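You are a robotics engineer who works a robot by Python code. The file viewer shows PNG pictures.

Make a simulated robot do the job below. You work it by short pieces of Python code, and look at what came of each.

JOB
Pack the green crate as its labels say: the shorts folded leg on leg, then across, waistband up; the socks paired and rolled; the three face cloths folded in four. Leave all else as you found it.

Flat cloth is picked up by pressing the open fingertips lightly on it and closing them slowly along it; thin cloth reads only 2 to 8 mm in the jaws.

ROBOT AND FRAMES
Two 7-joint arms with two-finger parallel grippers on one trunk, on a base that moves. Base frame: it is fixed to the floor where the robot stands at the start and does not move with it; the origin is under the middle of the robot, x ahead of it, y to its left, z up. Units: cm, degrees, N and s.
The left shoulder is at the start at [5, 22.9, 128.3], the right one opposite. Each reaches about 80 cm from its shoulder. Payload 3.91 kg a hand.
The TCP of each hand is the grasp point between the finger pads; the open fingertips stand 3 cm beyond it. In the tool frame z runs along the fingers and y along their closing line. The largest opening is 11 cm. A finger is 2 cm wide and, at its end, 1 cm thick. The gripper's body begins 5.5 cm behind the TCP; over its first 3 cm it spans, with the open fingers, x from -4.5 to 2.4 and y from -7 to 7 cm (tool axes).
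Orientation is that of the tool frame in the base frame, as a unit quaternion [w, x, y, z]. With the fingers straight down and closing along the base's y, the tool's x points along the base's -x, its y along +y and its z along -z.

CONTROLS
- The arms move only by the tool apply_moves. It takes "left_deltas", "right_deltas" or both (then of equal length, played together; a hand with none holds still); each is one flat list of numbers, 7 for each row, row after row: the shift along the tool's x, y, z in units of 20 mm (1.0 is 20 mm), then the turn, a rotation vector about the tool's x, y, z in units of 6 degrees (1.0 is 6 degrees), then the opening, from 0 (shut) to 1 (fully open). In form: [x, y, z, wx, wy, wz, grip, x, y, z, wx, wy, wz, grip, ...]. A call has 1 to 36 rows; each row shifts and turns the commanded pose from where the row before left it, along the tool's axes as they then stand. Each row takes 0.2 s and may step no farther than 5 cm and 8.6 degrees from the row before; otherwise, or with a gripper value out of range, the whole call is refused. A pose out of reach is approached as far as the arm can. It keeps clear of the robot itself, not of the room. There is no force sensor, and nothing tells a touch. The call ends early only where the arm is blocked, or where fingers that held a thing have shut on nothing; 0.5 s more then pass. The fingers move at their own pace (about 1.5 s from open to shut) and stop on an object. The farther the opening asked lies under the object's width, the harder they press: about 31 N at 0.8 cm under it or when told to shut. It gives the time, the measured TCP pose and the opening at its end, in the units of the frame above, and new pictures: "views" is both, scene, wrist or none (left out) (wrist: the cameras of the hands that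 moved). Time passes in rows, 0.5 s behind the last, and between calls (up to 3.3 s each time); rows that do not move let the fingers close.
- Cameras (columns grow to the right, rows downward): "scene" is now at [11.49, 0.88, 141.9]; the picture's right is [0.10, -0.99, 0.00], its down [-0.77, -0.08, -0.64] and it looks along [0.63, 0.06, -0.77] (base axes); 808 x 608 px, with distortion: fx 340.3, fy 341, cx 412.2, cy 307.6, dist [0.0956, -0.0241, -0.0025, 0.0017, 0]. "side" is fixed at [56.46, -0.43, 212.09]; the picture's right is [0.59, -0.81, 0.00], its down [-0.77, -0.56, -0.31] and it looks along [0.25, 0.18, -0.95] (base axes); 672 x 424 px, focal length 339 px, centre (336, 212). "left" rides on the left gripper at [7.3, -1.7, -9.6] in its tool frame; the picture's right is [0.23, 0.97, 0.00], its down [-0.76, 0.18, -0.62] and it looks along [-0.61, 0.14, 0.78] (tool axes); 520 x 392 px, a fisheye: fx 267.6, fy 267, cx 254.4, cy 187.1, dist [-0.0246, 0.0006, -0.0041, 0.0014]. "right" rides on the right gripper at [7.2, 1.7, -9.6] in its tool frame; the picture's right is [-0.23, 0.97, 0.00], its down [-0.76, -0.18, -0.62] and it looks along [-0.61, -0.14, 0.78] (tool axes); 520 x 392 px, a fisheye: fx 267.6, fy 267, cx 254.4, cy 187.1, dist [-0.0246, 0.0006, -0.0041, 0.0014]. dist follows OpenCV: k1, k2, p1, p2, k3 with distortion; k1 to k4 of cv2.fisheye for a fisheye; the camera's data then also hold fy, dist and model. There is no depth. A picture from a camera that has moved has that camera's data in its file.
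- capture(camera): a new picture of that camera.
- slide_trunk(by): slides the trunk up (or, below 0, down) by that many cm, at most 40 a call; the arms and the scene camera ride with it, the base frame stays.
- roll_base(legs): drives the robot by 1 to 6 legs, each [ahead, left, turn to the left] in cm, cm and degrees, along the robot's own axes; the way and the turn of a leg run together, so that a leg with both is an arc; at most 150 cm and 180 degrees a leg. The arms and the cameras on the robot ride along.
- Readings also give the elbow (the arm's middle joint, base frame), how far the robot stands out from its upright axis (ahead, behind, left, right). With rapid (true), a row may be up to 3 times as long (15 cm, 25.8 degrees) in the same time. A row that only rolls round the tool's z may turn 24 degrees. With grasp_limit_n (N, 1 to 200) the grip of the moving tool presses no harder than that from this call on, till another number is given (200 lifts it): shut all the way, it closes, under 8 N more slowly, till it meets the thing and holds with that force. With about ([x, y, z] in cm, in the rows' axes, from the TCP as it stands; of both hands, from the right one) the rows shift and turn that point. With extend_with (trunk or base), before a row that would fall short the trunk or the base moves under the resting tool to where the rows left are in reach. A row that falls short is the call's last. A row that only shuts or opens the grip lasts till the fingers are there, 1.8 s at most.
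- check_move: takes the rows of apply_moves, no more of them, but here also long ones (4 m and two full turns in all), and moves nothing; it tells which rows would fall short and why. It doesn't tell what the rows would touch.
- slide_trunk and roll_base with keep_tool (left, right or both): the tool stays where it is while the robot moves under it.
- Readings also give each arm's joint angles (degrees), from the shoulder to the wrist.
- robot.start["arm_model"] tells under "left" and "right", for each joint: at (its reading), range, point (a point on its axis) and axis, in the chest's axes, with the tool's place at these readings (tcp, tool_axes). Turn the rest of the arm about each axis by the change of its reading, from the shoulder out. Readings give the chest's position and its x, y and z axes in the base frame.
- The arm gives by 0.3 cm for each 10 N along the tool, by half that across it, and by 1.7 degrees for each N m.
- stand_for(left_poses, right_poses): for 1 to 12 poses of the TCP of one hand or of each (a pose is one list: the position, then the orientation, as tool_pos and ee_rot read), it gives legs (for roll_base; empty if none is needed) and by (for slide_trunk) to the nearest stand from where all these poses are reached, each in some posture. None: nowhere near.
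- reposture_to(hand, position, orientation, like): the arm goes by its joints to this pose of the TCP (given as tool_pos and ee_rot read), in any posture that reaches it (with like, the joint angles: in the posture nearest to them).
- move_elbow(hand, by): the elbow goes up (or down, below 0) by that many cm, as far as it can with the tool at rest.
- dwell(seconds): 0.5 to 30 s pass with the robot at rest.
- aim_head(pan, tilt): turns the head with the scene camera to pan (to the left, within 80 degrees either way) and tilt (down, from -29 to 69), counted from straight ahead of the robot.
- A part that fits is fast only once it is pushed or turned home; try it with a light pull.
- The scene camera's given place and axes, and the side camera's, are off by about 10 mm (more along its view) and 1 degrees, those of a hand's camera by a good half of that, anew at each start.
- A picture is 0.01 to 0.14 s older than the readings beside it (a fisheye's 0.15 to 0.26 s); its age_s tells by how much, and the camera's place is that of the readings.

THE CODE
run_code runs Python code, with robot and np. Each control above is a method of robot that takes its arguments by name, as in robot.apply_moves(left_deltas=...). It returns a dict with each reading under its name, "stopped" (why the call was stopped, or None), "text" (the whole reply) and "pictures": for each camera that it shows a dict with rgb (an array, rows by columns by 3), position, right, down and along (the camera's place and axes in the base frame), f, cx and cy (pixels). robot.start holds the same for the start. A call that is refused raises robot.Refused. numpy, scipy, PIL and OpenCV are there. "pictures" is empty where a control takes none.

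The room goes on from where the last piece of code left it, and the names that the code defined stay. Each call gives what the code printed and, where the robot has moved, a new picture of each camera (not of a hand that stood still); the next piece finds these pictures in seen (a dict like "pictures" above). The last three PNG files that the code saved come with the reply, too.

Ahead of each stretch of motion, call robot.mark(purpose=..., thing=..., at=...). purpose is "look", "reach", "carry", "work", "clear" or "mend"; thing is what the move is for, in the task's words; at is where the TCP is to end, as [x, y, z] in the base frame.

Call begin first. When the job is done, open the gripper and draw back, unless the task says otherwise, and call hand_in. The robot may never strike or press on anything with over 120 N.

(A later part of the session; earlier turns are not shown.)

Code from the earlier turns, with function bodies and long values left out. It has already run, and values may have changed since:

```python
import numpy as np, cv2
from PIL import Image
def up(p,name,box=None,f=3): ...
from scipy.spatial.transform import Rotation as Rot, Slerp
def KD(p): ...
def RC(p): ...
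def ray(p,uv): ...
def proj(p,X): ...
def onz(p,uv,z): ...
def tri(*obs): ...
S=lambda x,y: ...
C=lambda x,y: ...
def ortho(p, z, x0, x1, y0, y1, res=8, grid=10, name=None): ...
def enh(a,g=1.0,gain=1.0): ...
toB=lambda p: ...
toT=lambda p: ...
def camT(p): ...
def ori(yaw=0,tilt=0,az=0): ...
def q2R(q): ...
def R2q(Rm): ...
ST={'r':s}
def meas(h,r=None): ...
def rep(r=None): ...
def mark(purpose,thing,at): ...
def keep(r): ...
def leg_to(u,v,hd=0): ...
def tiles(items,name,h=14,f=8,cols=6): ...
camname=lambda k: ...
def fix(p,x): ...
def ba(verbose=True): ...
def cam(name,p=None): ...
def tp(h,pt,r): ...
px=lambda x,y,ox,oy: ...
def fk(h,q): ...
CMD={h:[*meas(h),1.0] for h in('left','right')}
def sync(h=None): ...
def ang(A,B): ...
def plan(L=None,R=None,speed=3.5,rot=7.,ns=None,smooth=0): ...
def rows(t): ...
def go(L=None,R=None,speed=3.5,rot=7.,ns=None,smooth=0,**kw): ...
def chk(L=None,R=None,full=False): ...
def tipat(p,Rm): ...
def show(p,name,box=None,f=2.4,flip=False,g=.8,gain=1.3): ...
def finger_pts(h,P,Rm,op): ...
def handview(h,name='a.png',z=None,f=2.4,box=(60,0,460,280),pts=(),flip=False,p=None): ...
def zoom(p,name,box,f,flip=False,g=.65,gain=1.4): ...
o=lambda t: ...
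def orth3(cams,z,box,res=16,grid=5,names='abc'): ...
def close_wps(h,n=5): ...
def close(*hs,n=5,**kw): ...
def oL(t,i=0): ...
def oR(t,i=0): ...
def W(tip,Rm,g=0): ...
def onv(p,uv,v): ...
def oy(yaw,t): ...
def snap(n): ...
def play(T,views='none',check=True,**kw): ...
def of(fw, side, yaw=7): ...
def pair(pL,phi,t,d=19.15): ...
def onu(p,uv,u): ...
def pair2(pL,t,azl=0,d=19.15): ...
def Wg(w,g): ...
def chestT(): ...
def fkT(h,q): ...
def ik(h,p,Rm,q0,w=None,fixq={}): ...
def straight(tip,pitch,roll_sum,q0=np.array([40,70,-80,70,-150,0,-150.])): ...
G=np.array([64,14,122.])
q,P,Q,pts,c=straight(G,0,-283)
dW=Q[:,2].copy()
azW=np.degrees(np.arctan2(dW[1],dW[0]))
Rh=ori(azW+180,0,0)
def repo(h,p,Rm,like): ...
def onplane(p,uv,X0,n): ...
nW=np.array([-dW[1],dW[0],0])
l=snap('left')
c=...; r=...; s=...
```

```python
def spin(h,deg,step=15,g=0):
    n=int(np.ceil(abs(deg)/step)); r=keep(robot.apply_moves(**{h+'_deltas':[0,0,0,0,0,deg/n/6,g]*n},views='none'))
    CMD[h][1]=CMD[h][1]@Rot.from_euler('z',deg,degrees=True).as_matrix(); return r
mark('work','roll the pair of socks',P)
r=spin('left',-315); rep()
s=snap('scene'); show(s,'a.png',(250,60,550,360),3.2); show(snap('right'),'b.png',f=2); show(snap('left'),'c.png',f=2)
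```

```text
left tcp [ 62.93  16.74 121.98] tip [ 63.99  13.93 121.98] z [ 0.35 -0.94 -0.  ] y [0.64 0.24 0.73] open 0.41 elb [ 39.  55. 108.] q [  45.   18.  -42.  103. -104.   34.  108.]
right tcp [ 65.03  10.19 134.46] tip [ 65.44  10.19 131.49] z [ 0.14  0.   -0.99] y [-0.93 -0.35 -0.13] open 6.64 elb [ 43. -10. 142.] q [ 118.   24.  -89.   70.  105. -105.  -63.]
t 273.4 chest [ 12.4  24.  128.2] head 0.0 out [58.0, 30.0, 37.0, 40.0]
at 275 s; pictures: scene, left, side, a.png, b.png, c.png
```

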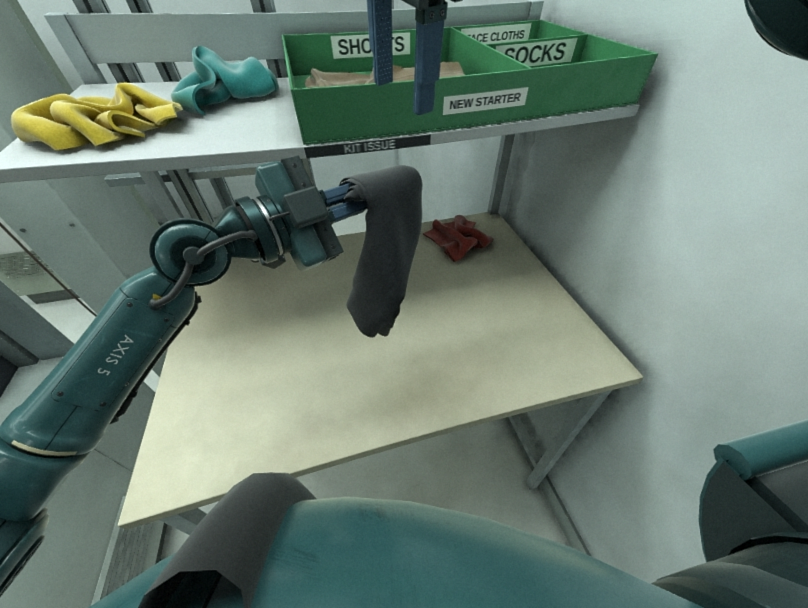

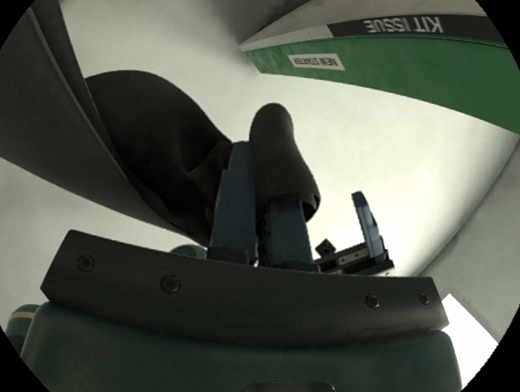

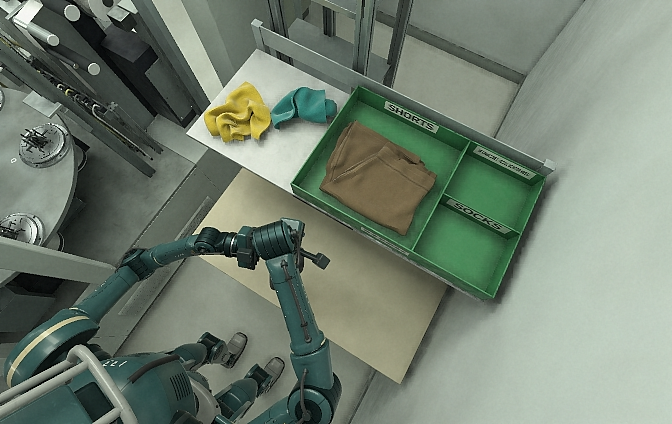

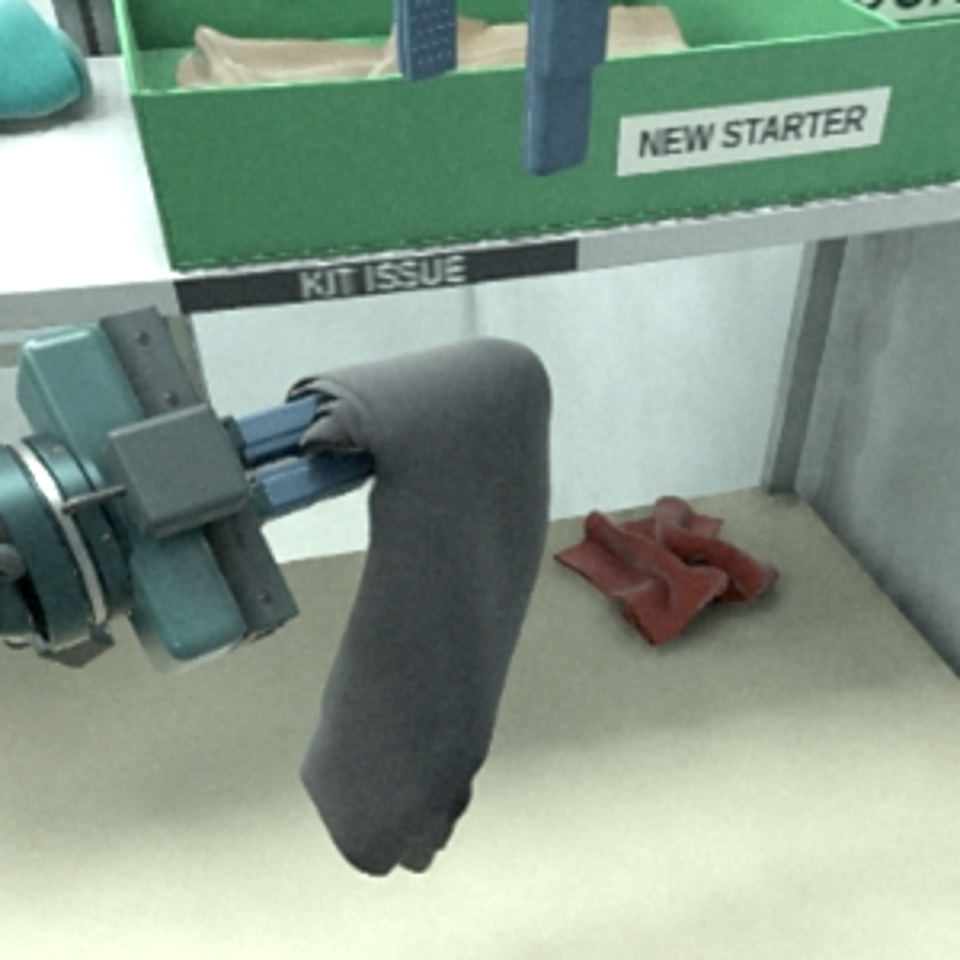

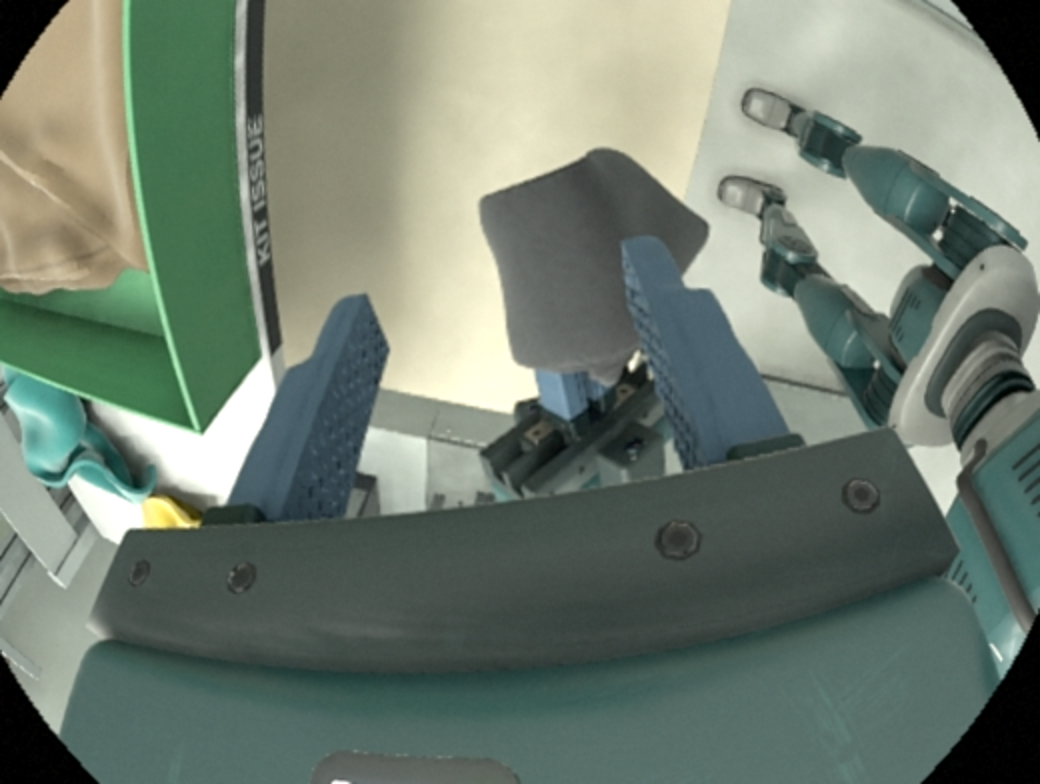

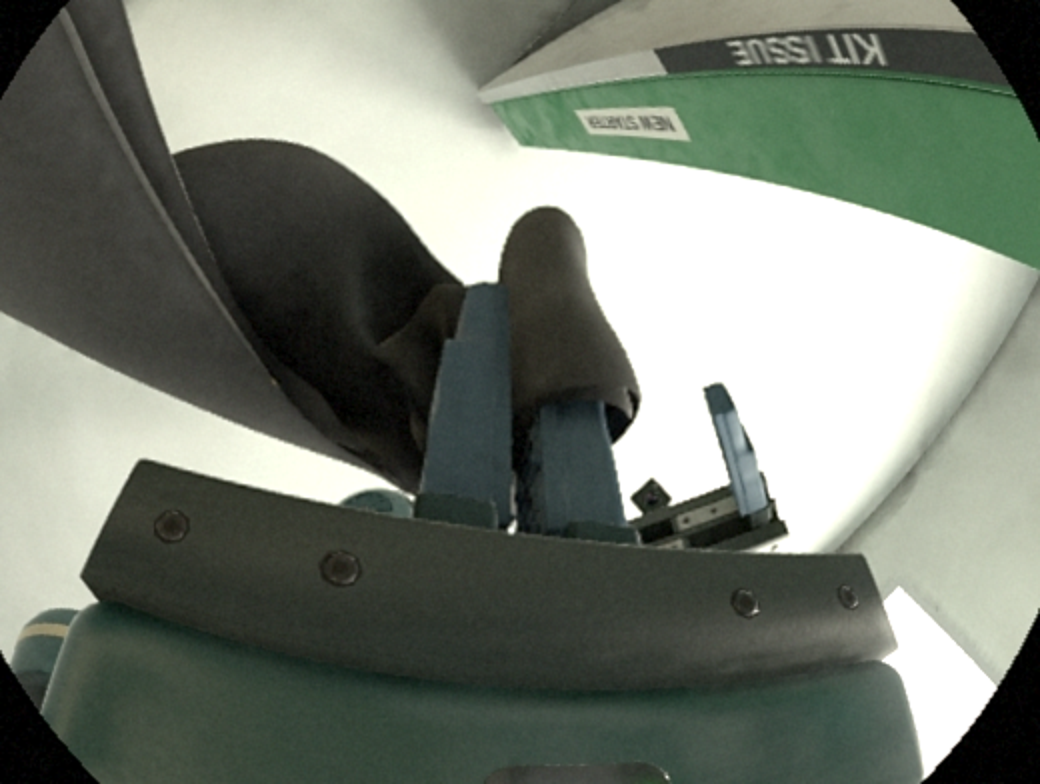

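```python
c=robot.check_move(left_deltas=[0,0,0,0,0,-2.45,0]*20); print(c['text'][:700])
qa=np.array(ST['r']['left_joint angles'])
for rs in(120,200,325):
    qb,Pb,Qb,_,_=straight(G,0,rs)
    print(rs,qb.round(0))
    for t in np.linspace(0,1,6):
        p,Rm,pt=fkT('left',qa+(qb-qa)*t); print('  ',(p+3*Rm[:,2]).round(1),Rm[:,2].round(2),Rm[:,1].round(2))
```

```text
left hand would fall short: row 6, 7, 8, 9, 10, 11, 12, 13, 14, 15, 16, 17, 18 (row 6: the arm would meet the robot's body; short by 0.0 cm and 5.0 degrees; another posture of the arm reaches the last pose; with extend_with the robot looks for a place from which the rows are in reach)
120 [ 77.  33. -86. 103.  59.   0.  61.]
   [ 64.  14. 122.] [ 0.35 -0.94 -0.  ] [0.64 0.24 0.73]
   [ 58.7  11.6 125.8] [ 0.13 -0.98  0.14] [0.81 0.18 0.56]
   [ 56.9  11.2 128.5] [ 0.05 -0.97  0.25] [0.94 0.13 0.31]
   [ 58.3  11.6 129. ] [ 0.12 -0.95  0.28] [ 0.99  0.12 -0.02]
   [ 61.4  12.3 126.7] [ 0.25 -0.95  0.19] [ 0.92  0.17 -0.36]
   [ 64.  14. 122.] [ 0.35 -0.94 -0.  ] [ 0.71  0.27 -0.65]
200 [ 77.  33. -86. 103.  98.   0. 102.]
   [ 64.  14. 122.] [ 0.35 -0.94 -0.  ] [0.64 0.24 0.73]
   [ 57.8  11.7 126.8] [ 0.08 -0.98  0.19] [0.93 0.14 0.33]
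   [ 56.4  11.8 130.4] [ 0.03 -0.94  0.34] [ 0.98 -0.04 -0.2 ]
   [ 59.   12.3 130.8] [ 0.15 -0.92  0.37] [ 0.69 -0.17 -0.7 ]
   [ 62.5  12.8 127.4] [ 0.3  -0.93  0.23] [ 0.13 -0.2  -0.97]
   [ 64.  14. 122.] [ 0.35 -0.94  0.  ] [-0.48 -0.18 -0.86]
325 [ 77.  33. -85. 103. 159.   0. 166.]
   [ 64.  14. 122.] [ 0.35 -0.94 -0.  ] [0.64 0.24 0.73]
   [ 56.6  12.  128.6] [ 0.03 -0.96  0.27] [ 1.    0.02 -0.05]
   [ 56.8  13.2 133.4] [ 0.05 -0.88  0.48] [ 0.51 -0.39 -0.77]
   [ 61.4  13.7 132.6] [ 0.26 -0.86  0.45] [-0.46 -0.52 -0.72]
   [ 64.5  13.5 127.2] [ 0.39 -0.89  0.22] [-0.92 -0.37  0.12]
   [ 64.  14. 122.] [ 0.35 -0.94  0.  ] [-0.38 -0.14  0.91]
at 278 s; pictures: scene, side
```

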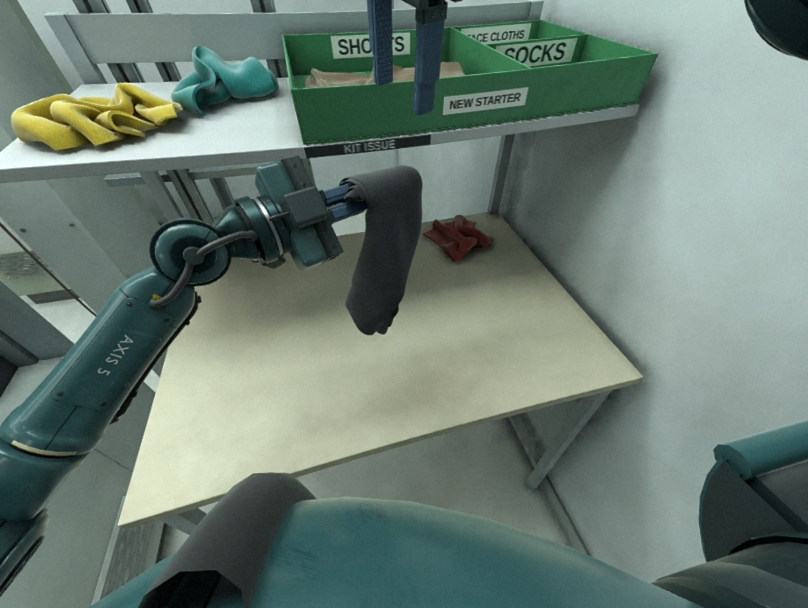

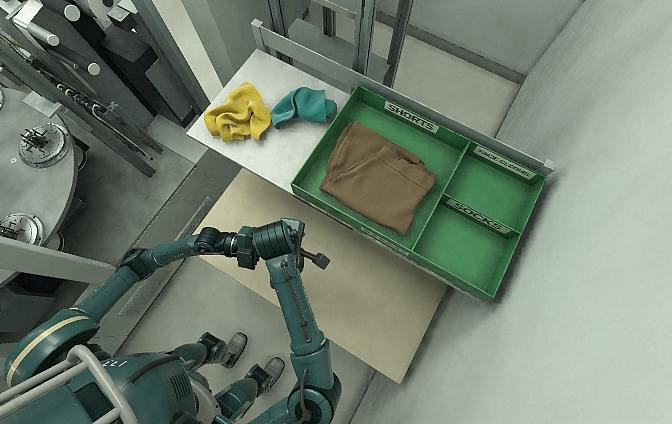

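```python
mark('work','roll the pair of socks',P)
r=keep(robot.move_elbow(hand='left',by=13.5)); rep()
qa=np.array(ST['r']['left_joint angles'])
qb,Pb,Qb,_,_=straight(G,0,318)
for t in np.linspace(0,1,9):
    p,Rm,pt=fkT('left',qa+(qb-qa)*t); print('  ',(p+3*Rm[:,2]).round(1),Rm[:,2].round(2),Rm[:,1].round(2))
```

```text
left tcp [ 62.94  16.78 121.96] tip [ 63.99  13.97 121.96] z [ 0.35 -0.94  0.  ] y [0.64 0.24 0.73] open 0.41 elb [ 44.  62. 122.] q [ 75.  32. -83. 103. -91.   2. 122.]
right tcp [ 65.03  10.19 134.45] tip [ 65.44  10.19 131.48] z [ 0.14 -0.   -0.99] y [-0.93 -0.35 -0.13] open 6.64 elb [ 43. -10. 142.] q [ 118.   24.  -89.   70.  105. -105.  -63.]
t 279.6 chest [ 12.4  24.  128.2] head 0.0 out [58.0, 30.0, 44.0, 40.0]
   [ 64.  14. 122.] [ 0.35 -0.94  0.  ] [0.64 0.24 0.73]
   [ 63.8  13.9 122.1] [ 0.34 -0.94  0.01] [0.92 0.34 0.2 ]
   [ 63.7  13.9 122.3] [ 0.34 -0.94  0.01] [ 0.86  0.3  -0.41]
   [ 63.7  13.9 122.4] [ 0.34 -0.94  0.02] [ 0.48  0.15 -0.87]
   [ 63.8  13.9 122.5] [ 0.34 -0.94  0.02] [-0.09 -0.06 -0.99]
   [ 64.   14.  122.4] [ 0.35 -0.94  0.02] [-0.62 -0.25 -0.75]
   [ 64.1  14.  122.3] [ 0.35 -0.94  0.01] [-0.91 -0.35 -0.22]
   [ 64.1  14.  122.1] [ 0.35 -0.94  0.01] [-0.86 -0.32  0.39]
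   [ 64.  14. 122.] [ 0.35 -0.94  0.  ] [-0.48 -0.18  0.86]
at 280 s; pictures: scene, side
```

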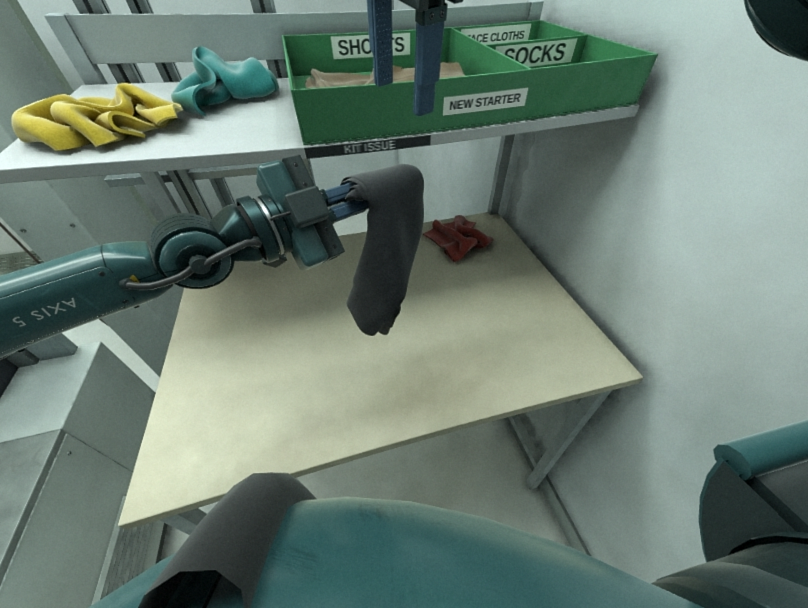

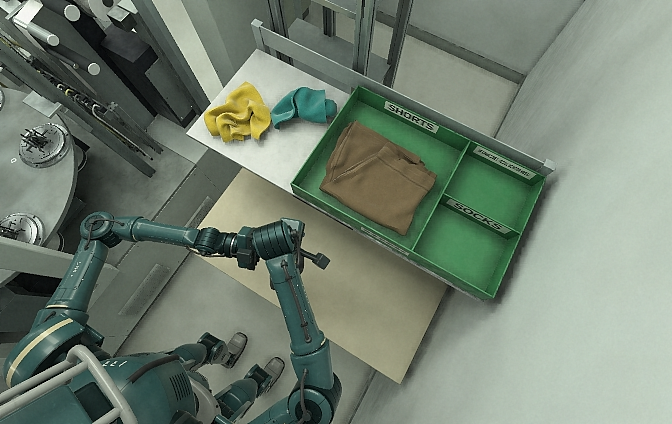

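```python
qb,Pb,Qb,_,_=straight(G,0,205); qb[4]=65; qb[6]=140
r=repo('left',Pb,Qb,qb); rep()
s=snap('scene'); show(s,'a.png',(250,60,550,360),3.2); show(snap('right'),'b.png',f=2); show(snap('left'),'c.png',f=2)
```

```text
left tcp [ 62.94  16.78 121.97] tip [ 64.    13.97 121.97] z [ 0.35 -0.94  0.  ] y [-0.55 -0.21 -0.81] open 0.41 elb [ 44.  62. 122.] q [ 77.  33. -85. 103.  30.  -0. 174.]
right tcp [ 65.04  10.2  134.46] tip [ 65.45  10.2  131.49] z [ 0.14 -0.   -0.99] y [-0.93 -0.35 -0.13] open 6.64 elb [ 43. -10. 142.] q [ 118.   24.  -89.   70.  105. -105.  -63.]
t 284.1 chest [ 12.4  24.  128.2] head 0.0 out [58.0, 30.0, 44.0, 40.0]
at 285 s; pictures: scene, left, side, a.png, b.png, c.png
```

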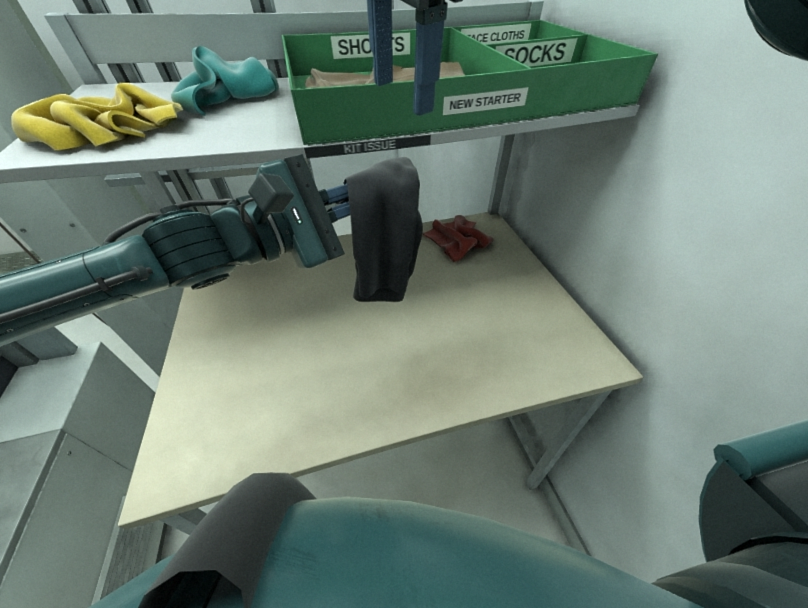

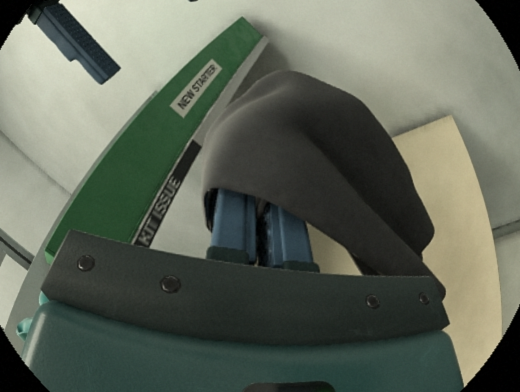

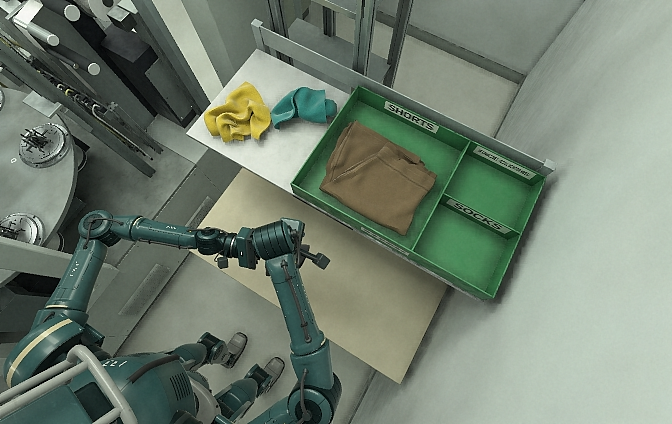

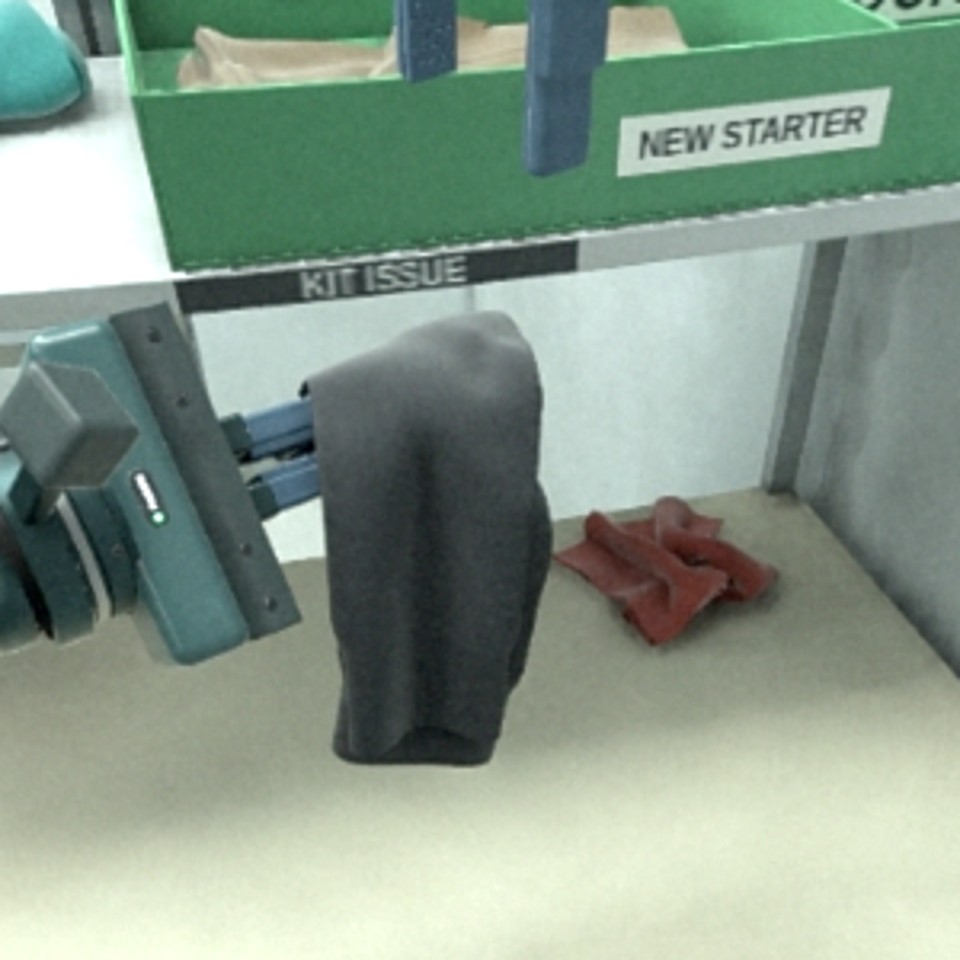

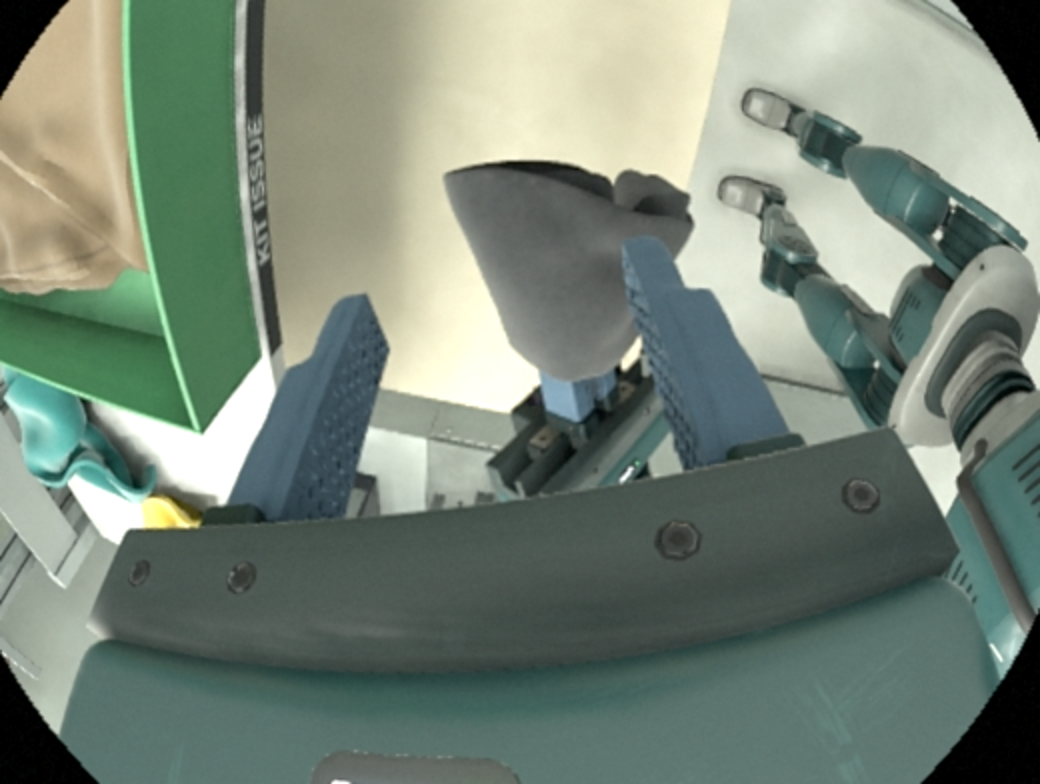

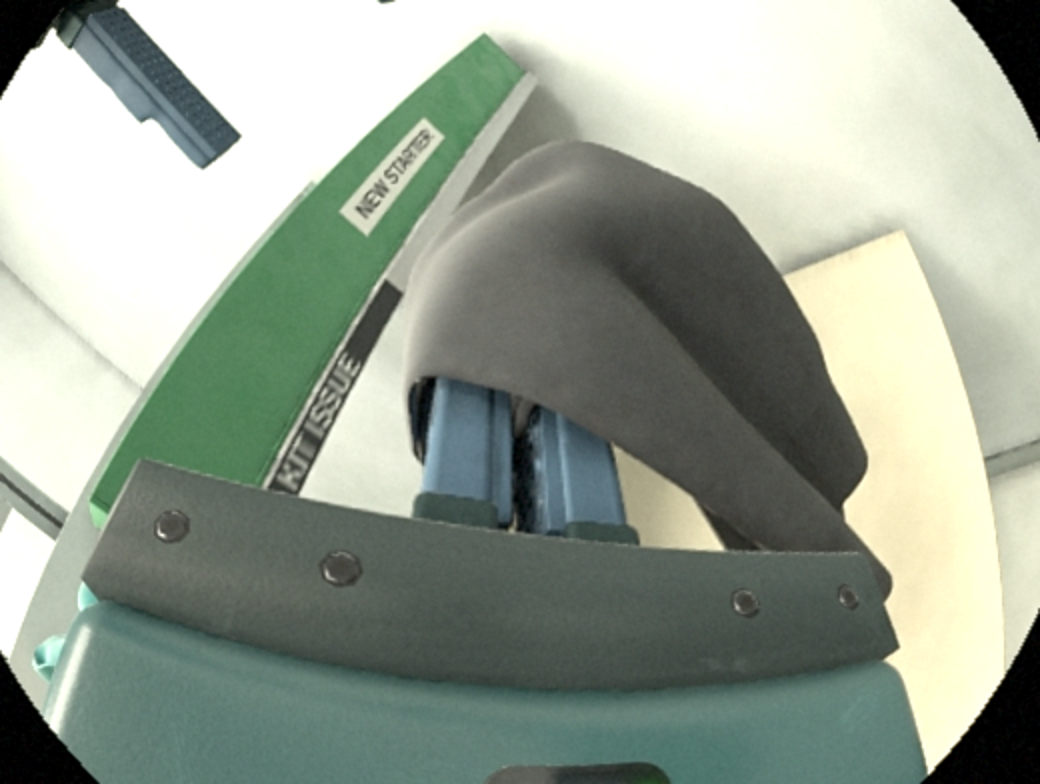

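```python
qb,Pb,Qb,_,_=straight(G,0,326); qb[4]=157; qb[6]=169
r=repo('left',Pb,Qb,qb); rep()
s=snap('scene'); show(s,'a.png',(250,60,550,360),3.2); rr=snap('right'); show(rr,'b.png',f=2); l=snap('left'); show(l,'c.png',f=2)
```

```text
left tcp [ 62.97  16.77 121.97] tip [ 64.01  13.95 121.96] z [ 0.35 -0.94 -0.  ] y [-0.37 -0.14  0.92] open 0.41 elb [ 44.  62. 122.] q [ 77.  33. -86. 102. 151.  -0. 174.]
right tcp [ 65.04  10.2  134.47] tip [ 65.45  10.2  131.5 ] z [ 0.14 -0.   -0.99] y [-0.93 -0.35 -0.13] open 6.64 elb [ 43. -10. 142.] q [ 118.   24.  -89.   70.  105. -105.  -62.]
t 291.7 chest [ 12.4  24.  128.3] head 0.0 out [58.0, 30.0, 44.0, 40.0]
at 293 s; pictures: scene, left, side, a.png, b.png, c.png
```

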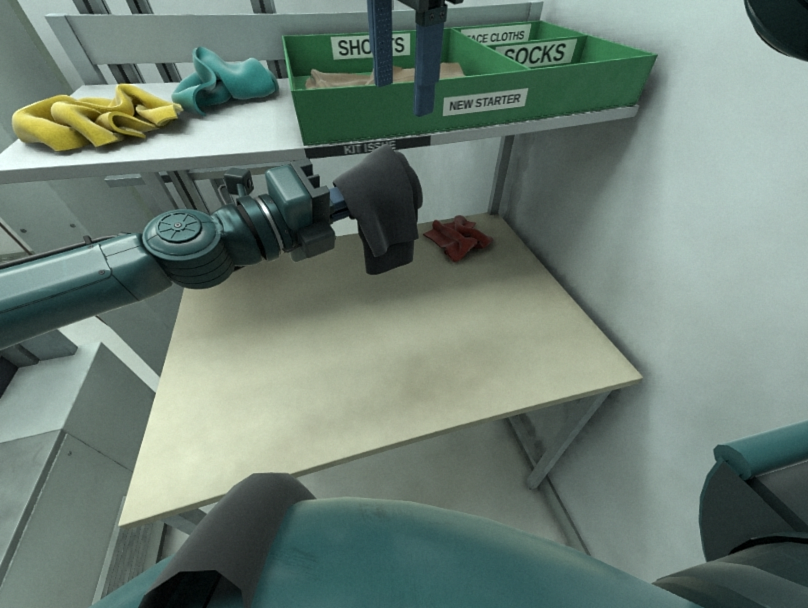

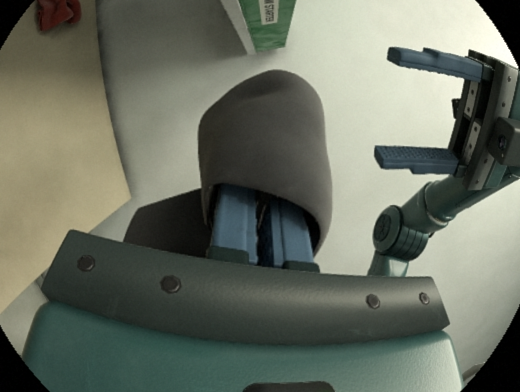

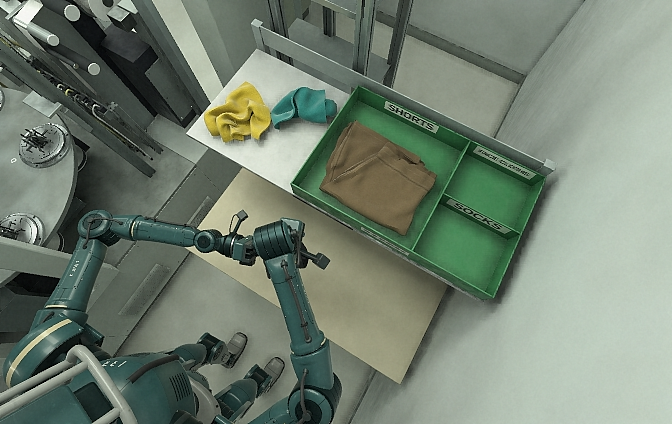

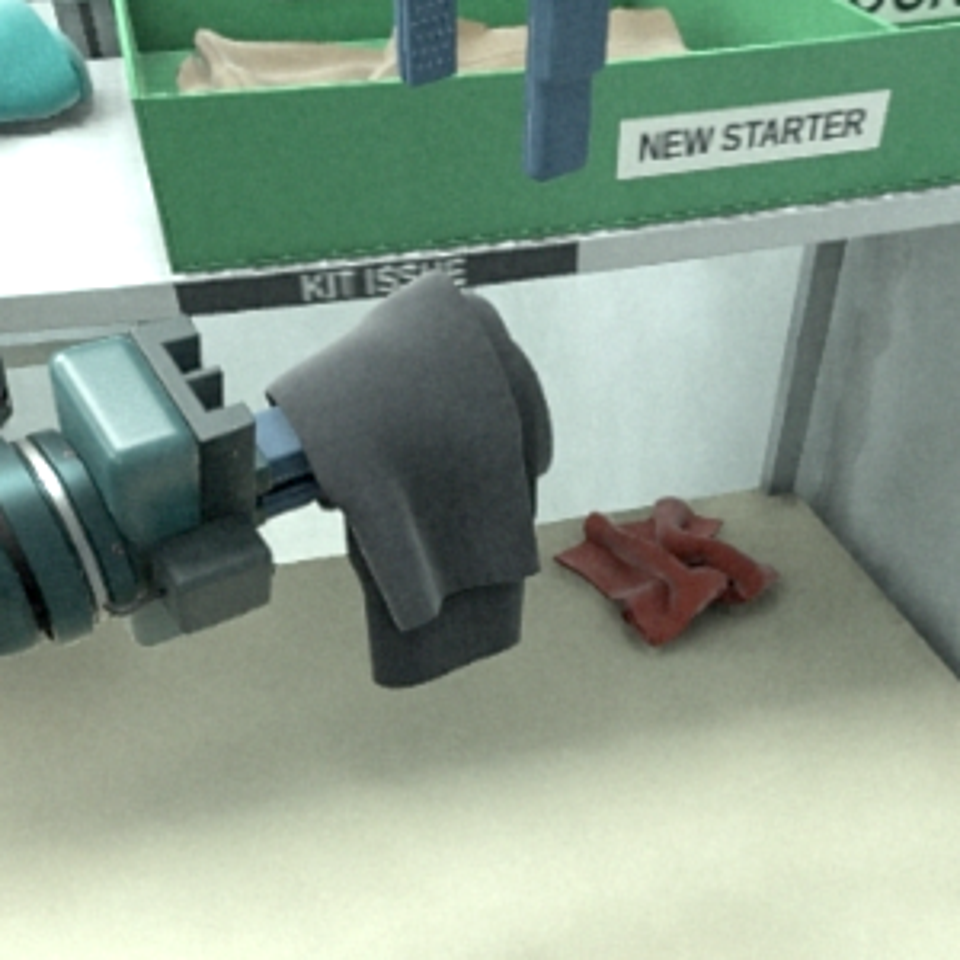

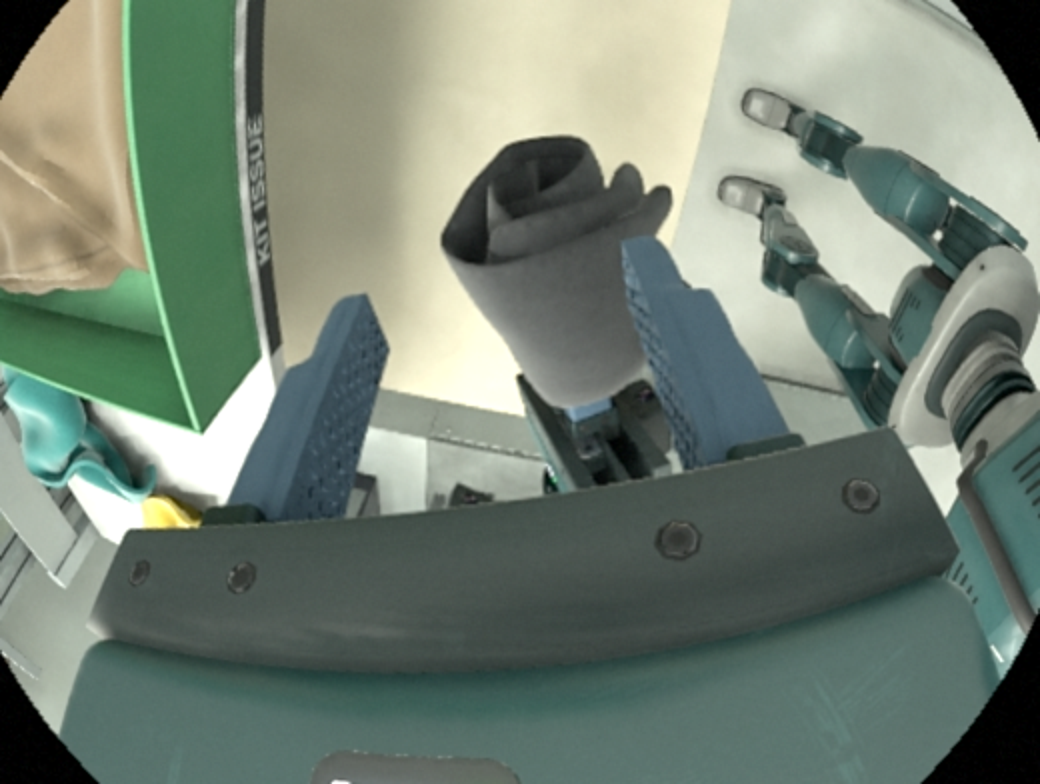

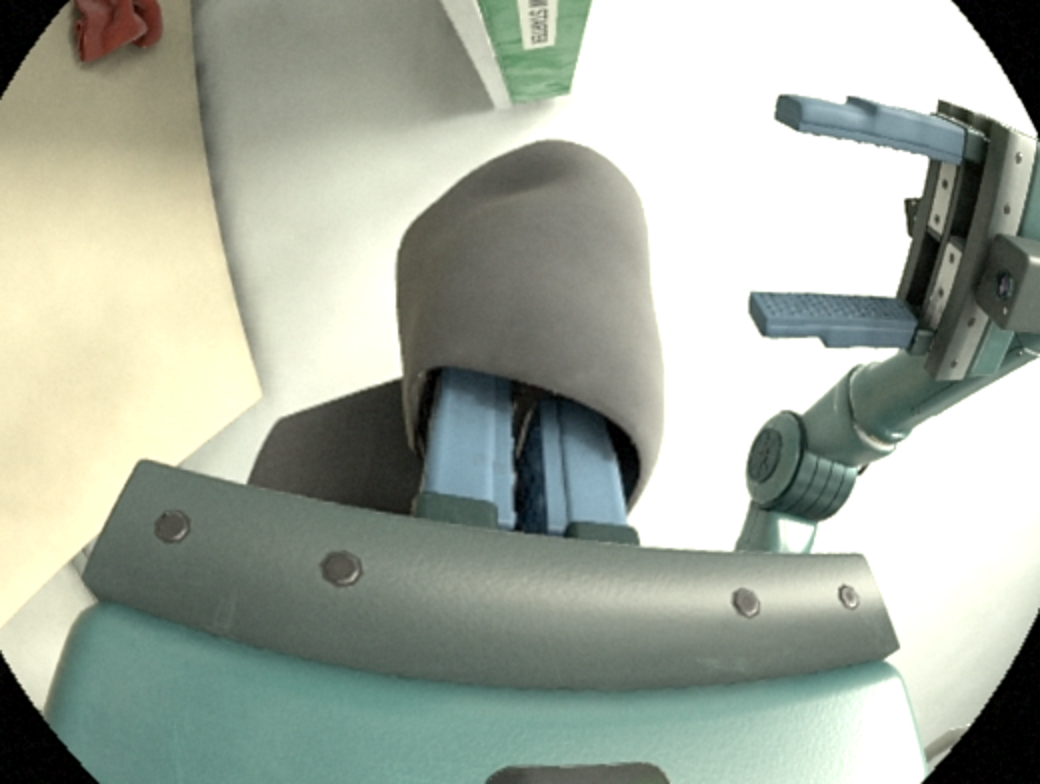

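```python
def overlay(p,name,curves,box=None,f=2):
    im=cv2.resize(enh(p['rgb'],.7,1.35),None,fx=f,fy=f,interpolation=cv2.INTER_CUBIC)
    cols=[(255,0,0),(0,255,0),(0,128,255),(255,255,0),(255,0,255),(0,255,255)]
    for i,c in enumerate(curves):
        u=np.int32((proj(p,c)+.5)*f)
        if len(u)==1: cv2.circle(im,tuple(int(x) for x in u[0]),3,cols[i%6],-1)
        else: cv2.polylines(im,[u],False,cols[i%6],1,cv2.LINE_AA)
    if box: im=im[int(box[1]*f):int(box[3]*f),int(box[0]*f):int(box[2]*f)]
    Image.fromarray(im).save(name)
th=np.linspace(0,2*np.pi,40)
circ=lambda a,r:G+a*dW+r*(np.outer(np.cos(th),nW)+np.outer(np.sin(th),[0,0,1]))
cv=[circ(1.6,3.5),circ(4.5,3.5),circ(-6,2.5),np.array([G,G+6*dW])]
overlay(s,'a.png',cv,(290,110,470,300),5); overlay(rr,'b.png',cv,(180,30,380,250),4.5); overlay(l,'c.png',cv,(120,30,380,290),3.6)
```

```text
at 293 s; pictures: a.png, b.png, c.png
```

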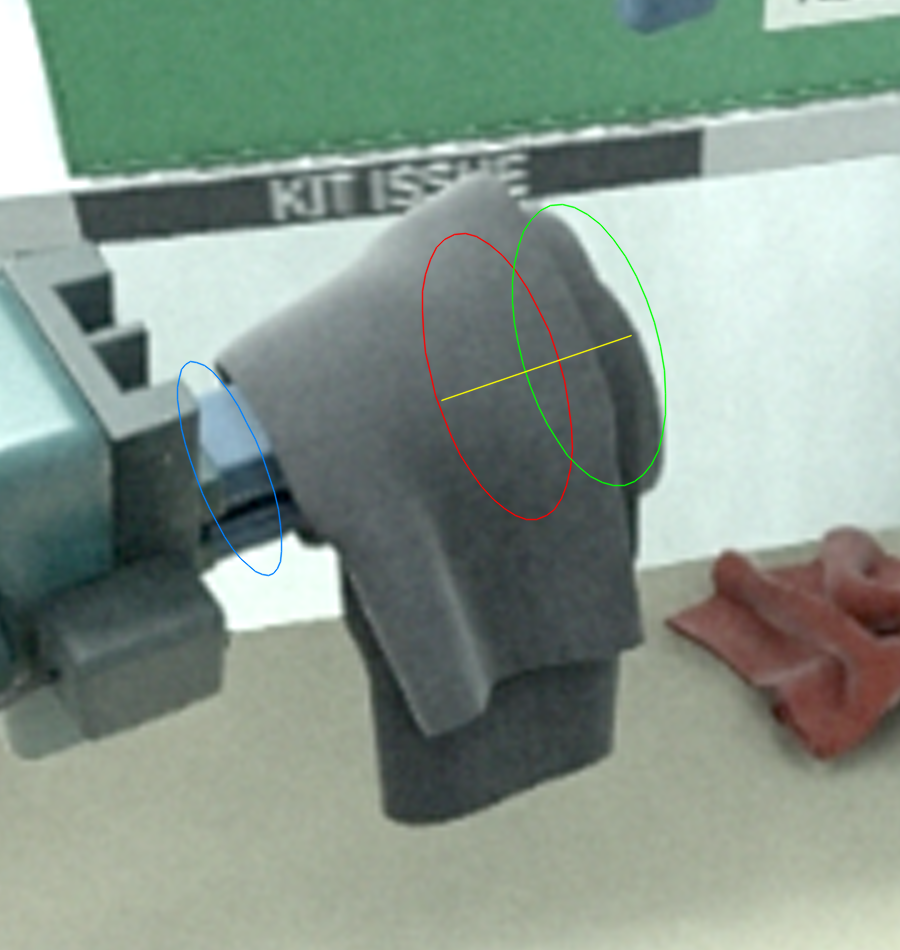

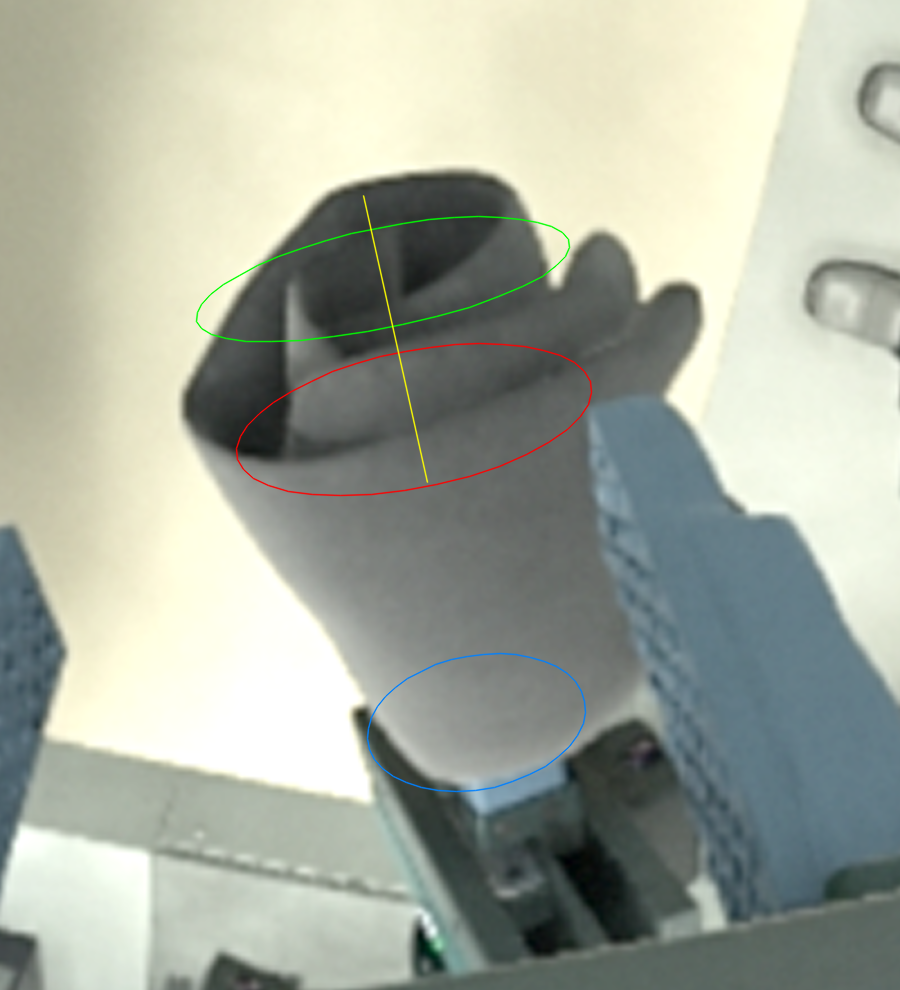

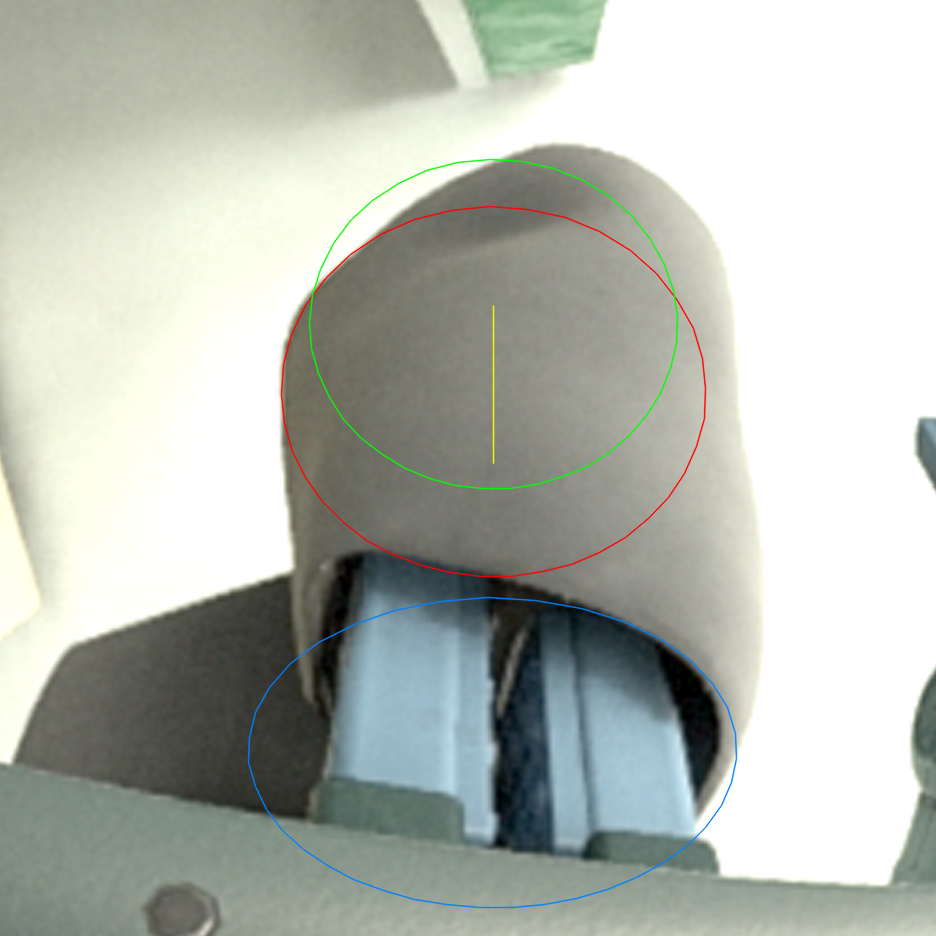

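```python
Rc=ori(azW+180,50,azW+90); fz=Rc[:,2]; cz=-Rc[:,1] if Rc[2,1]<0 else Rc[:,1]
C=G+1.7*dW+.4*cz
print(fz,cz,C)
wp=[W(C-5.8*fz,Rc,1),W(C+2.8*fz,Rc,1)]
print(ik('right',wp[1][0],Rc,np.array(ST['r']['right_joint angles'])))
mark('reach','roll of socks (free end)',wp[1][0])
r=go(R=wp,speed=[2.5,1.6],views='none'); rep()
s=snap('scene'); show(s,'a.png',(250,60,550,360),3.2); rr=snap('right'); show(rr,'b.png',f=2); l=snap('left'); show(l,'c.png',f=2)
```

```text
[ 0.72  0.27 -0.64] [0.6  0.23 0.77] [ 64.84  12.5  122.31]
(array([ 97.,  47., -85., 118.,  58., -66., -32.]), np.float64(0.0), np.float64(0.0), array([ 40., -20., 131.]))
left tcp [ 62.94  16.75 121.98] tip [ 63.99  13.94 121.97] z [ 0.35 -0.94 -0.  ] y [-0.37 -0.14  0.92] open 0.41 elb [ 44.  62. 123.] q [ 78.  33. -86. 102. 152.  -0. 174.]
right tcp [ 64.7   12.4  122.36] tip [ 66.84  13.21 120.43] z [ 0.72  0.27 -0.64] y [-0.6  -0.23 -0.77] open 10.96 elb [ 39. -20. 133.] q [102.  48. -92. 118.  59. -62. -30.]
t 296.0 chest [ 12.4  24.  128.2] head 0.0 out [59.0, 30.0, 44.0, 50.0]
at 297 s; pictures: scene, right, side, a.png, b.png, c.png
```

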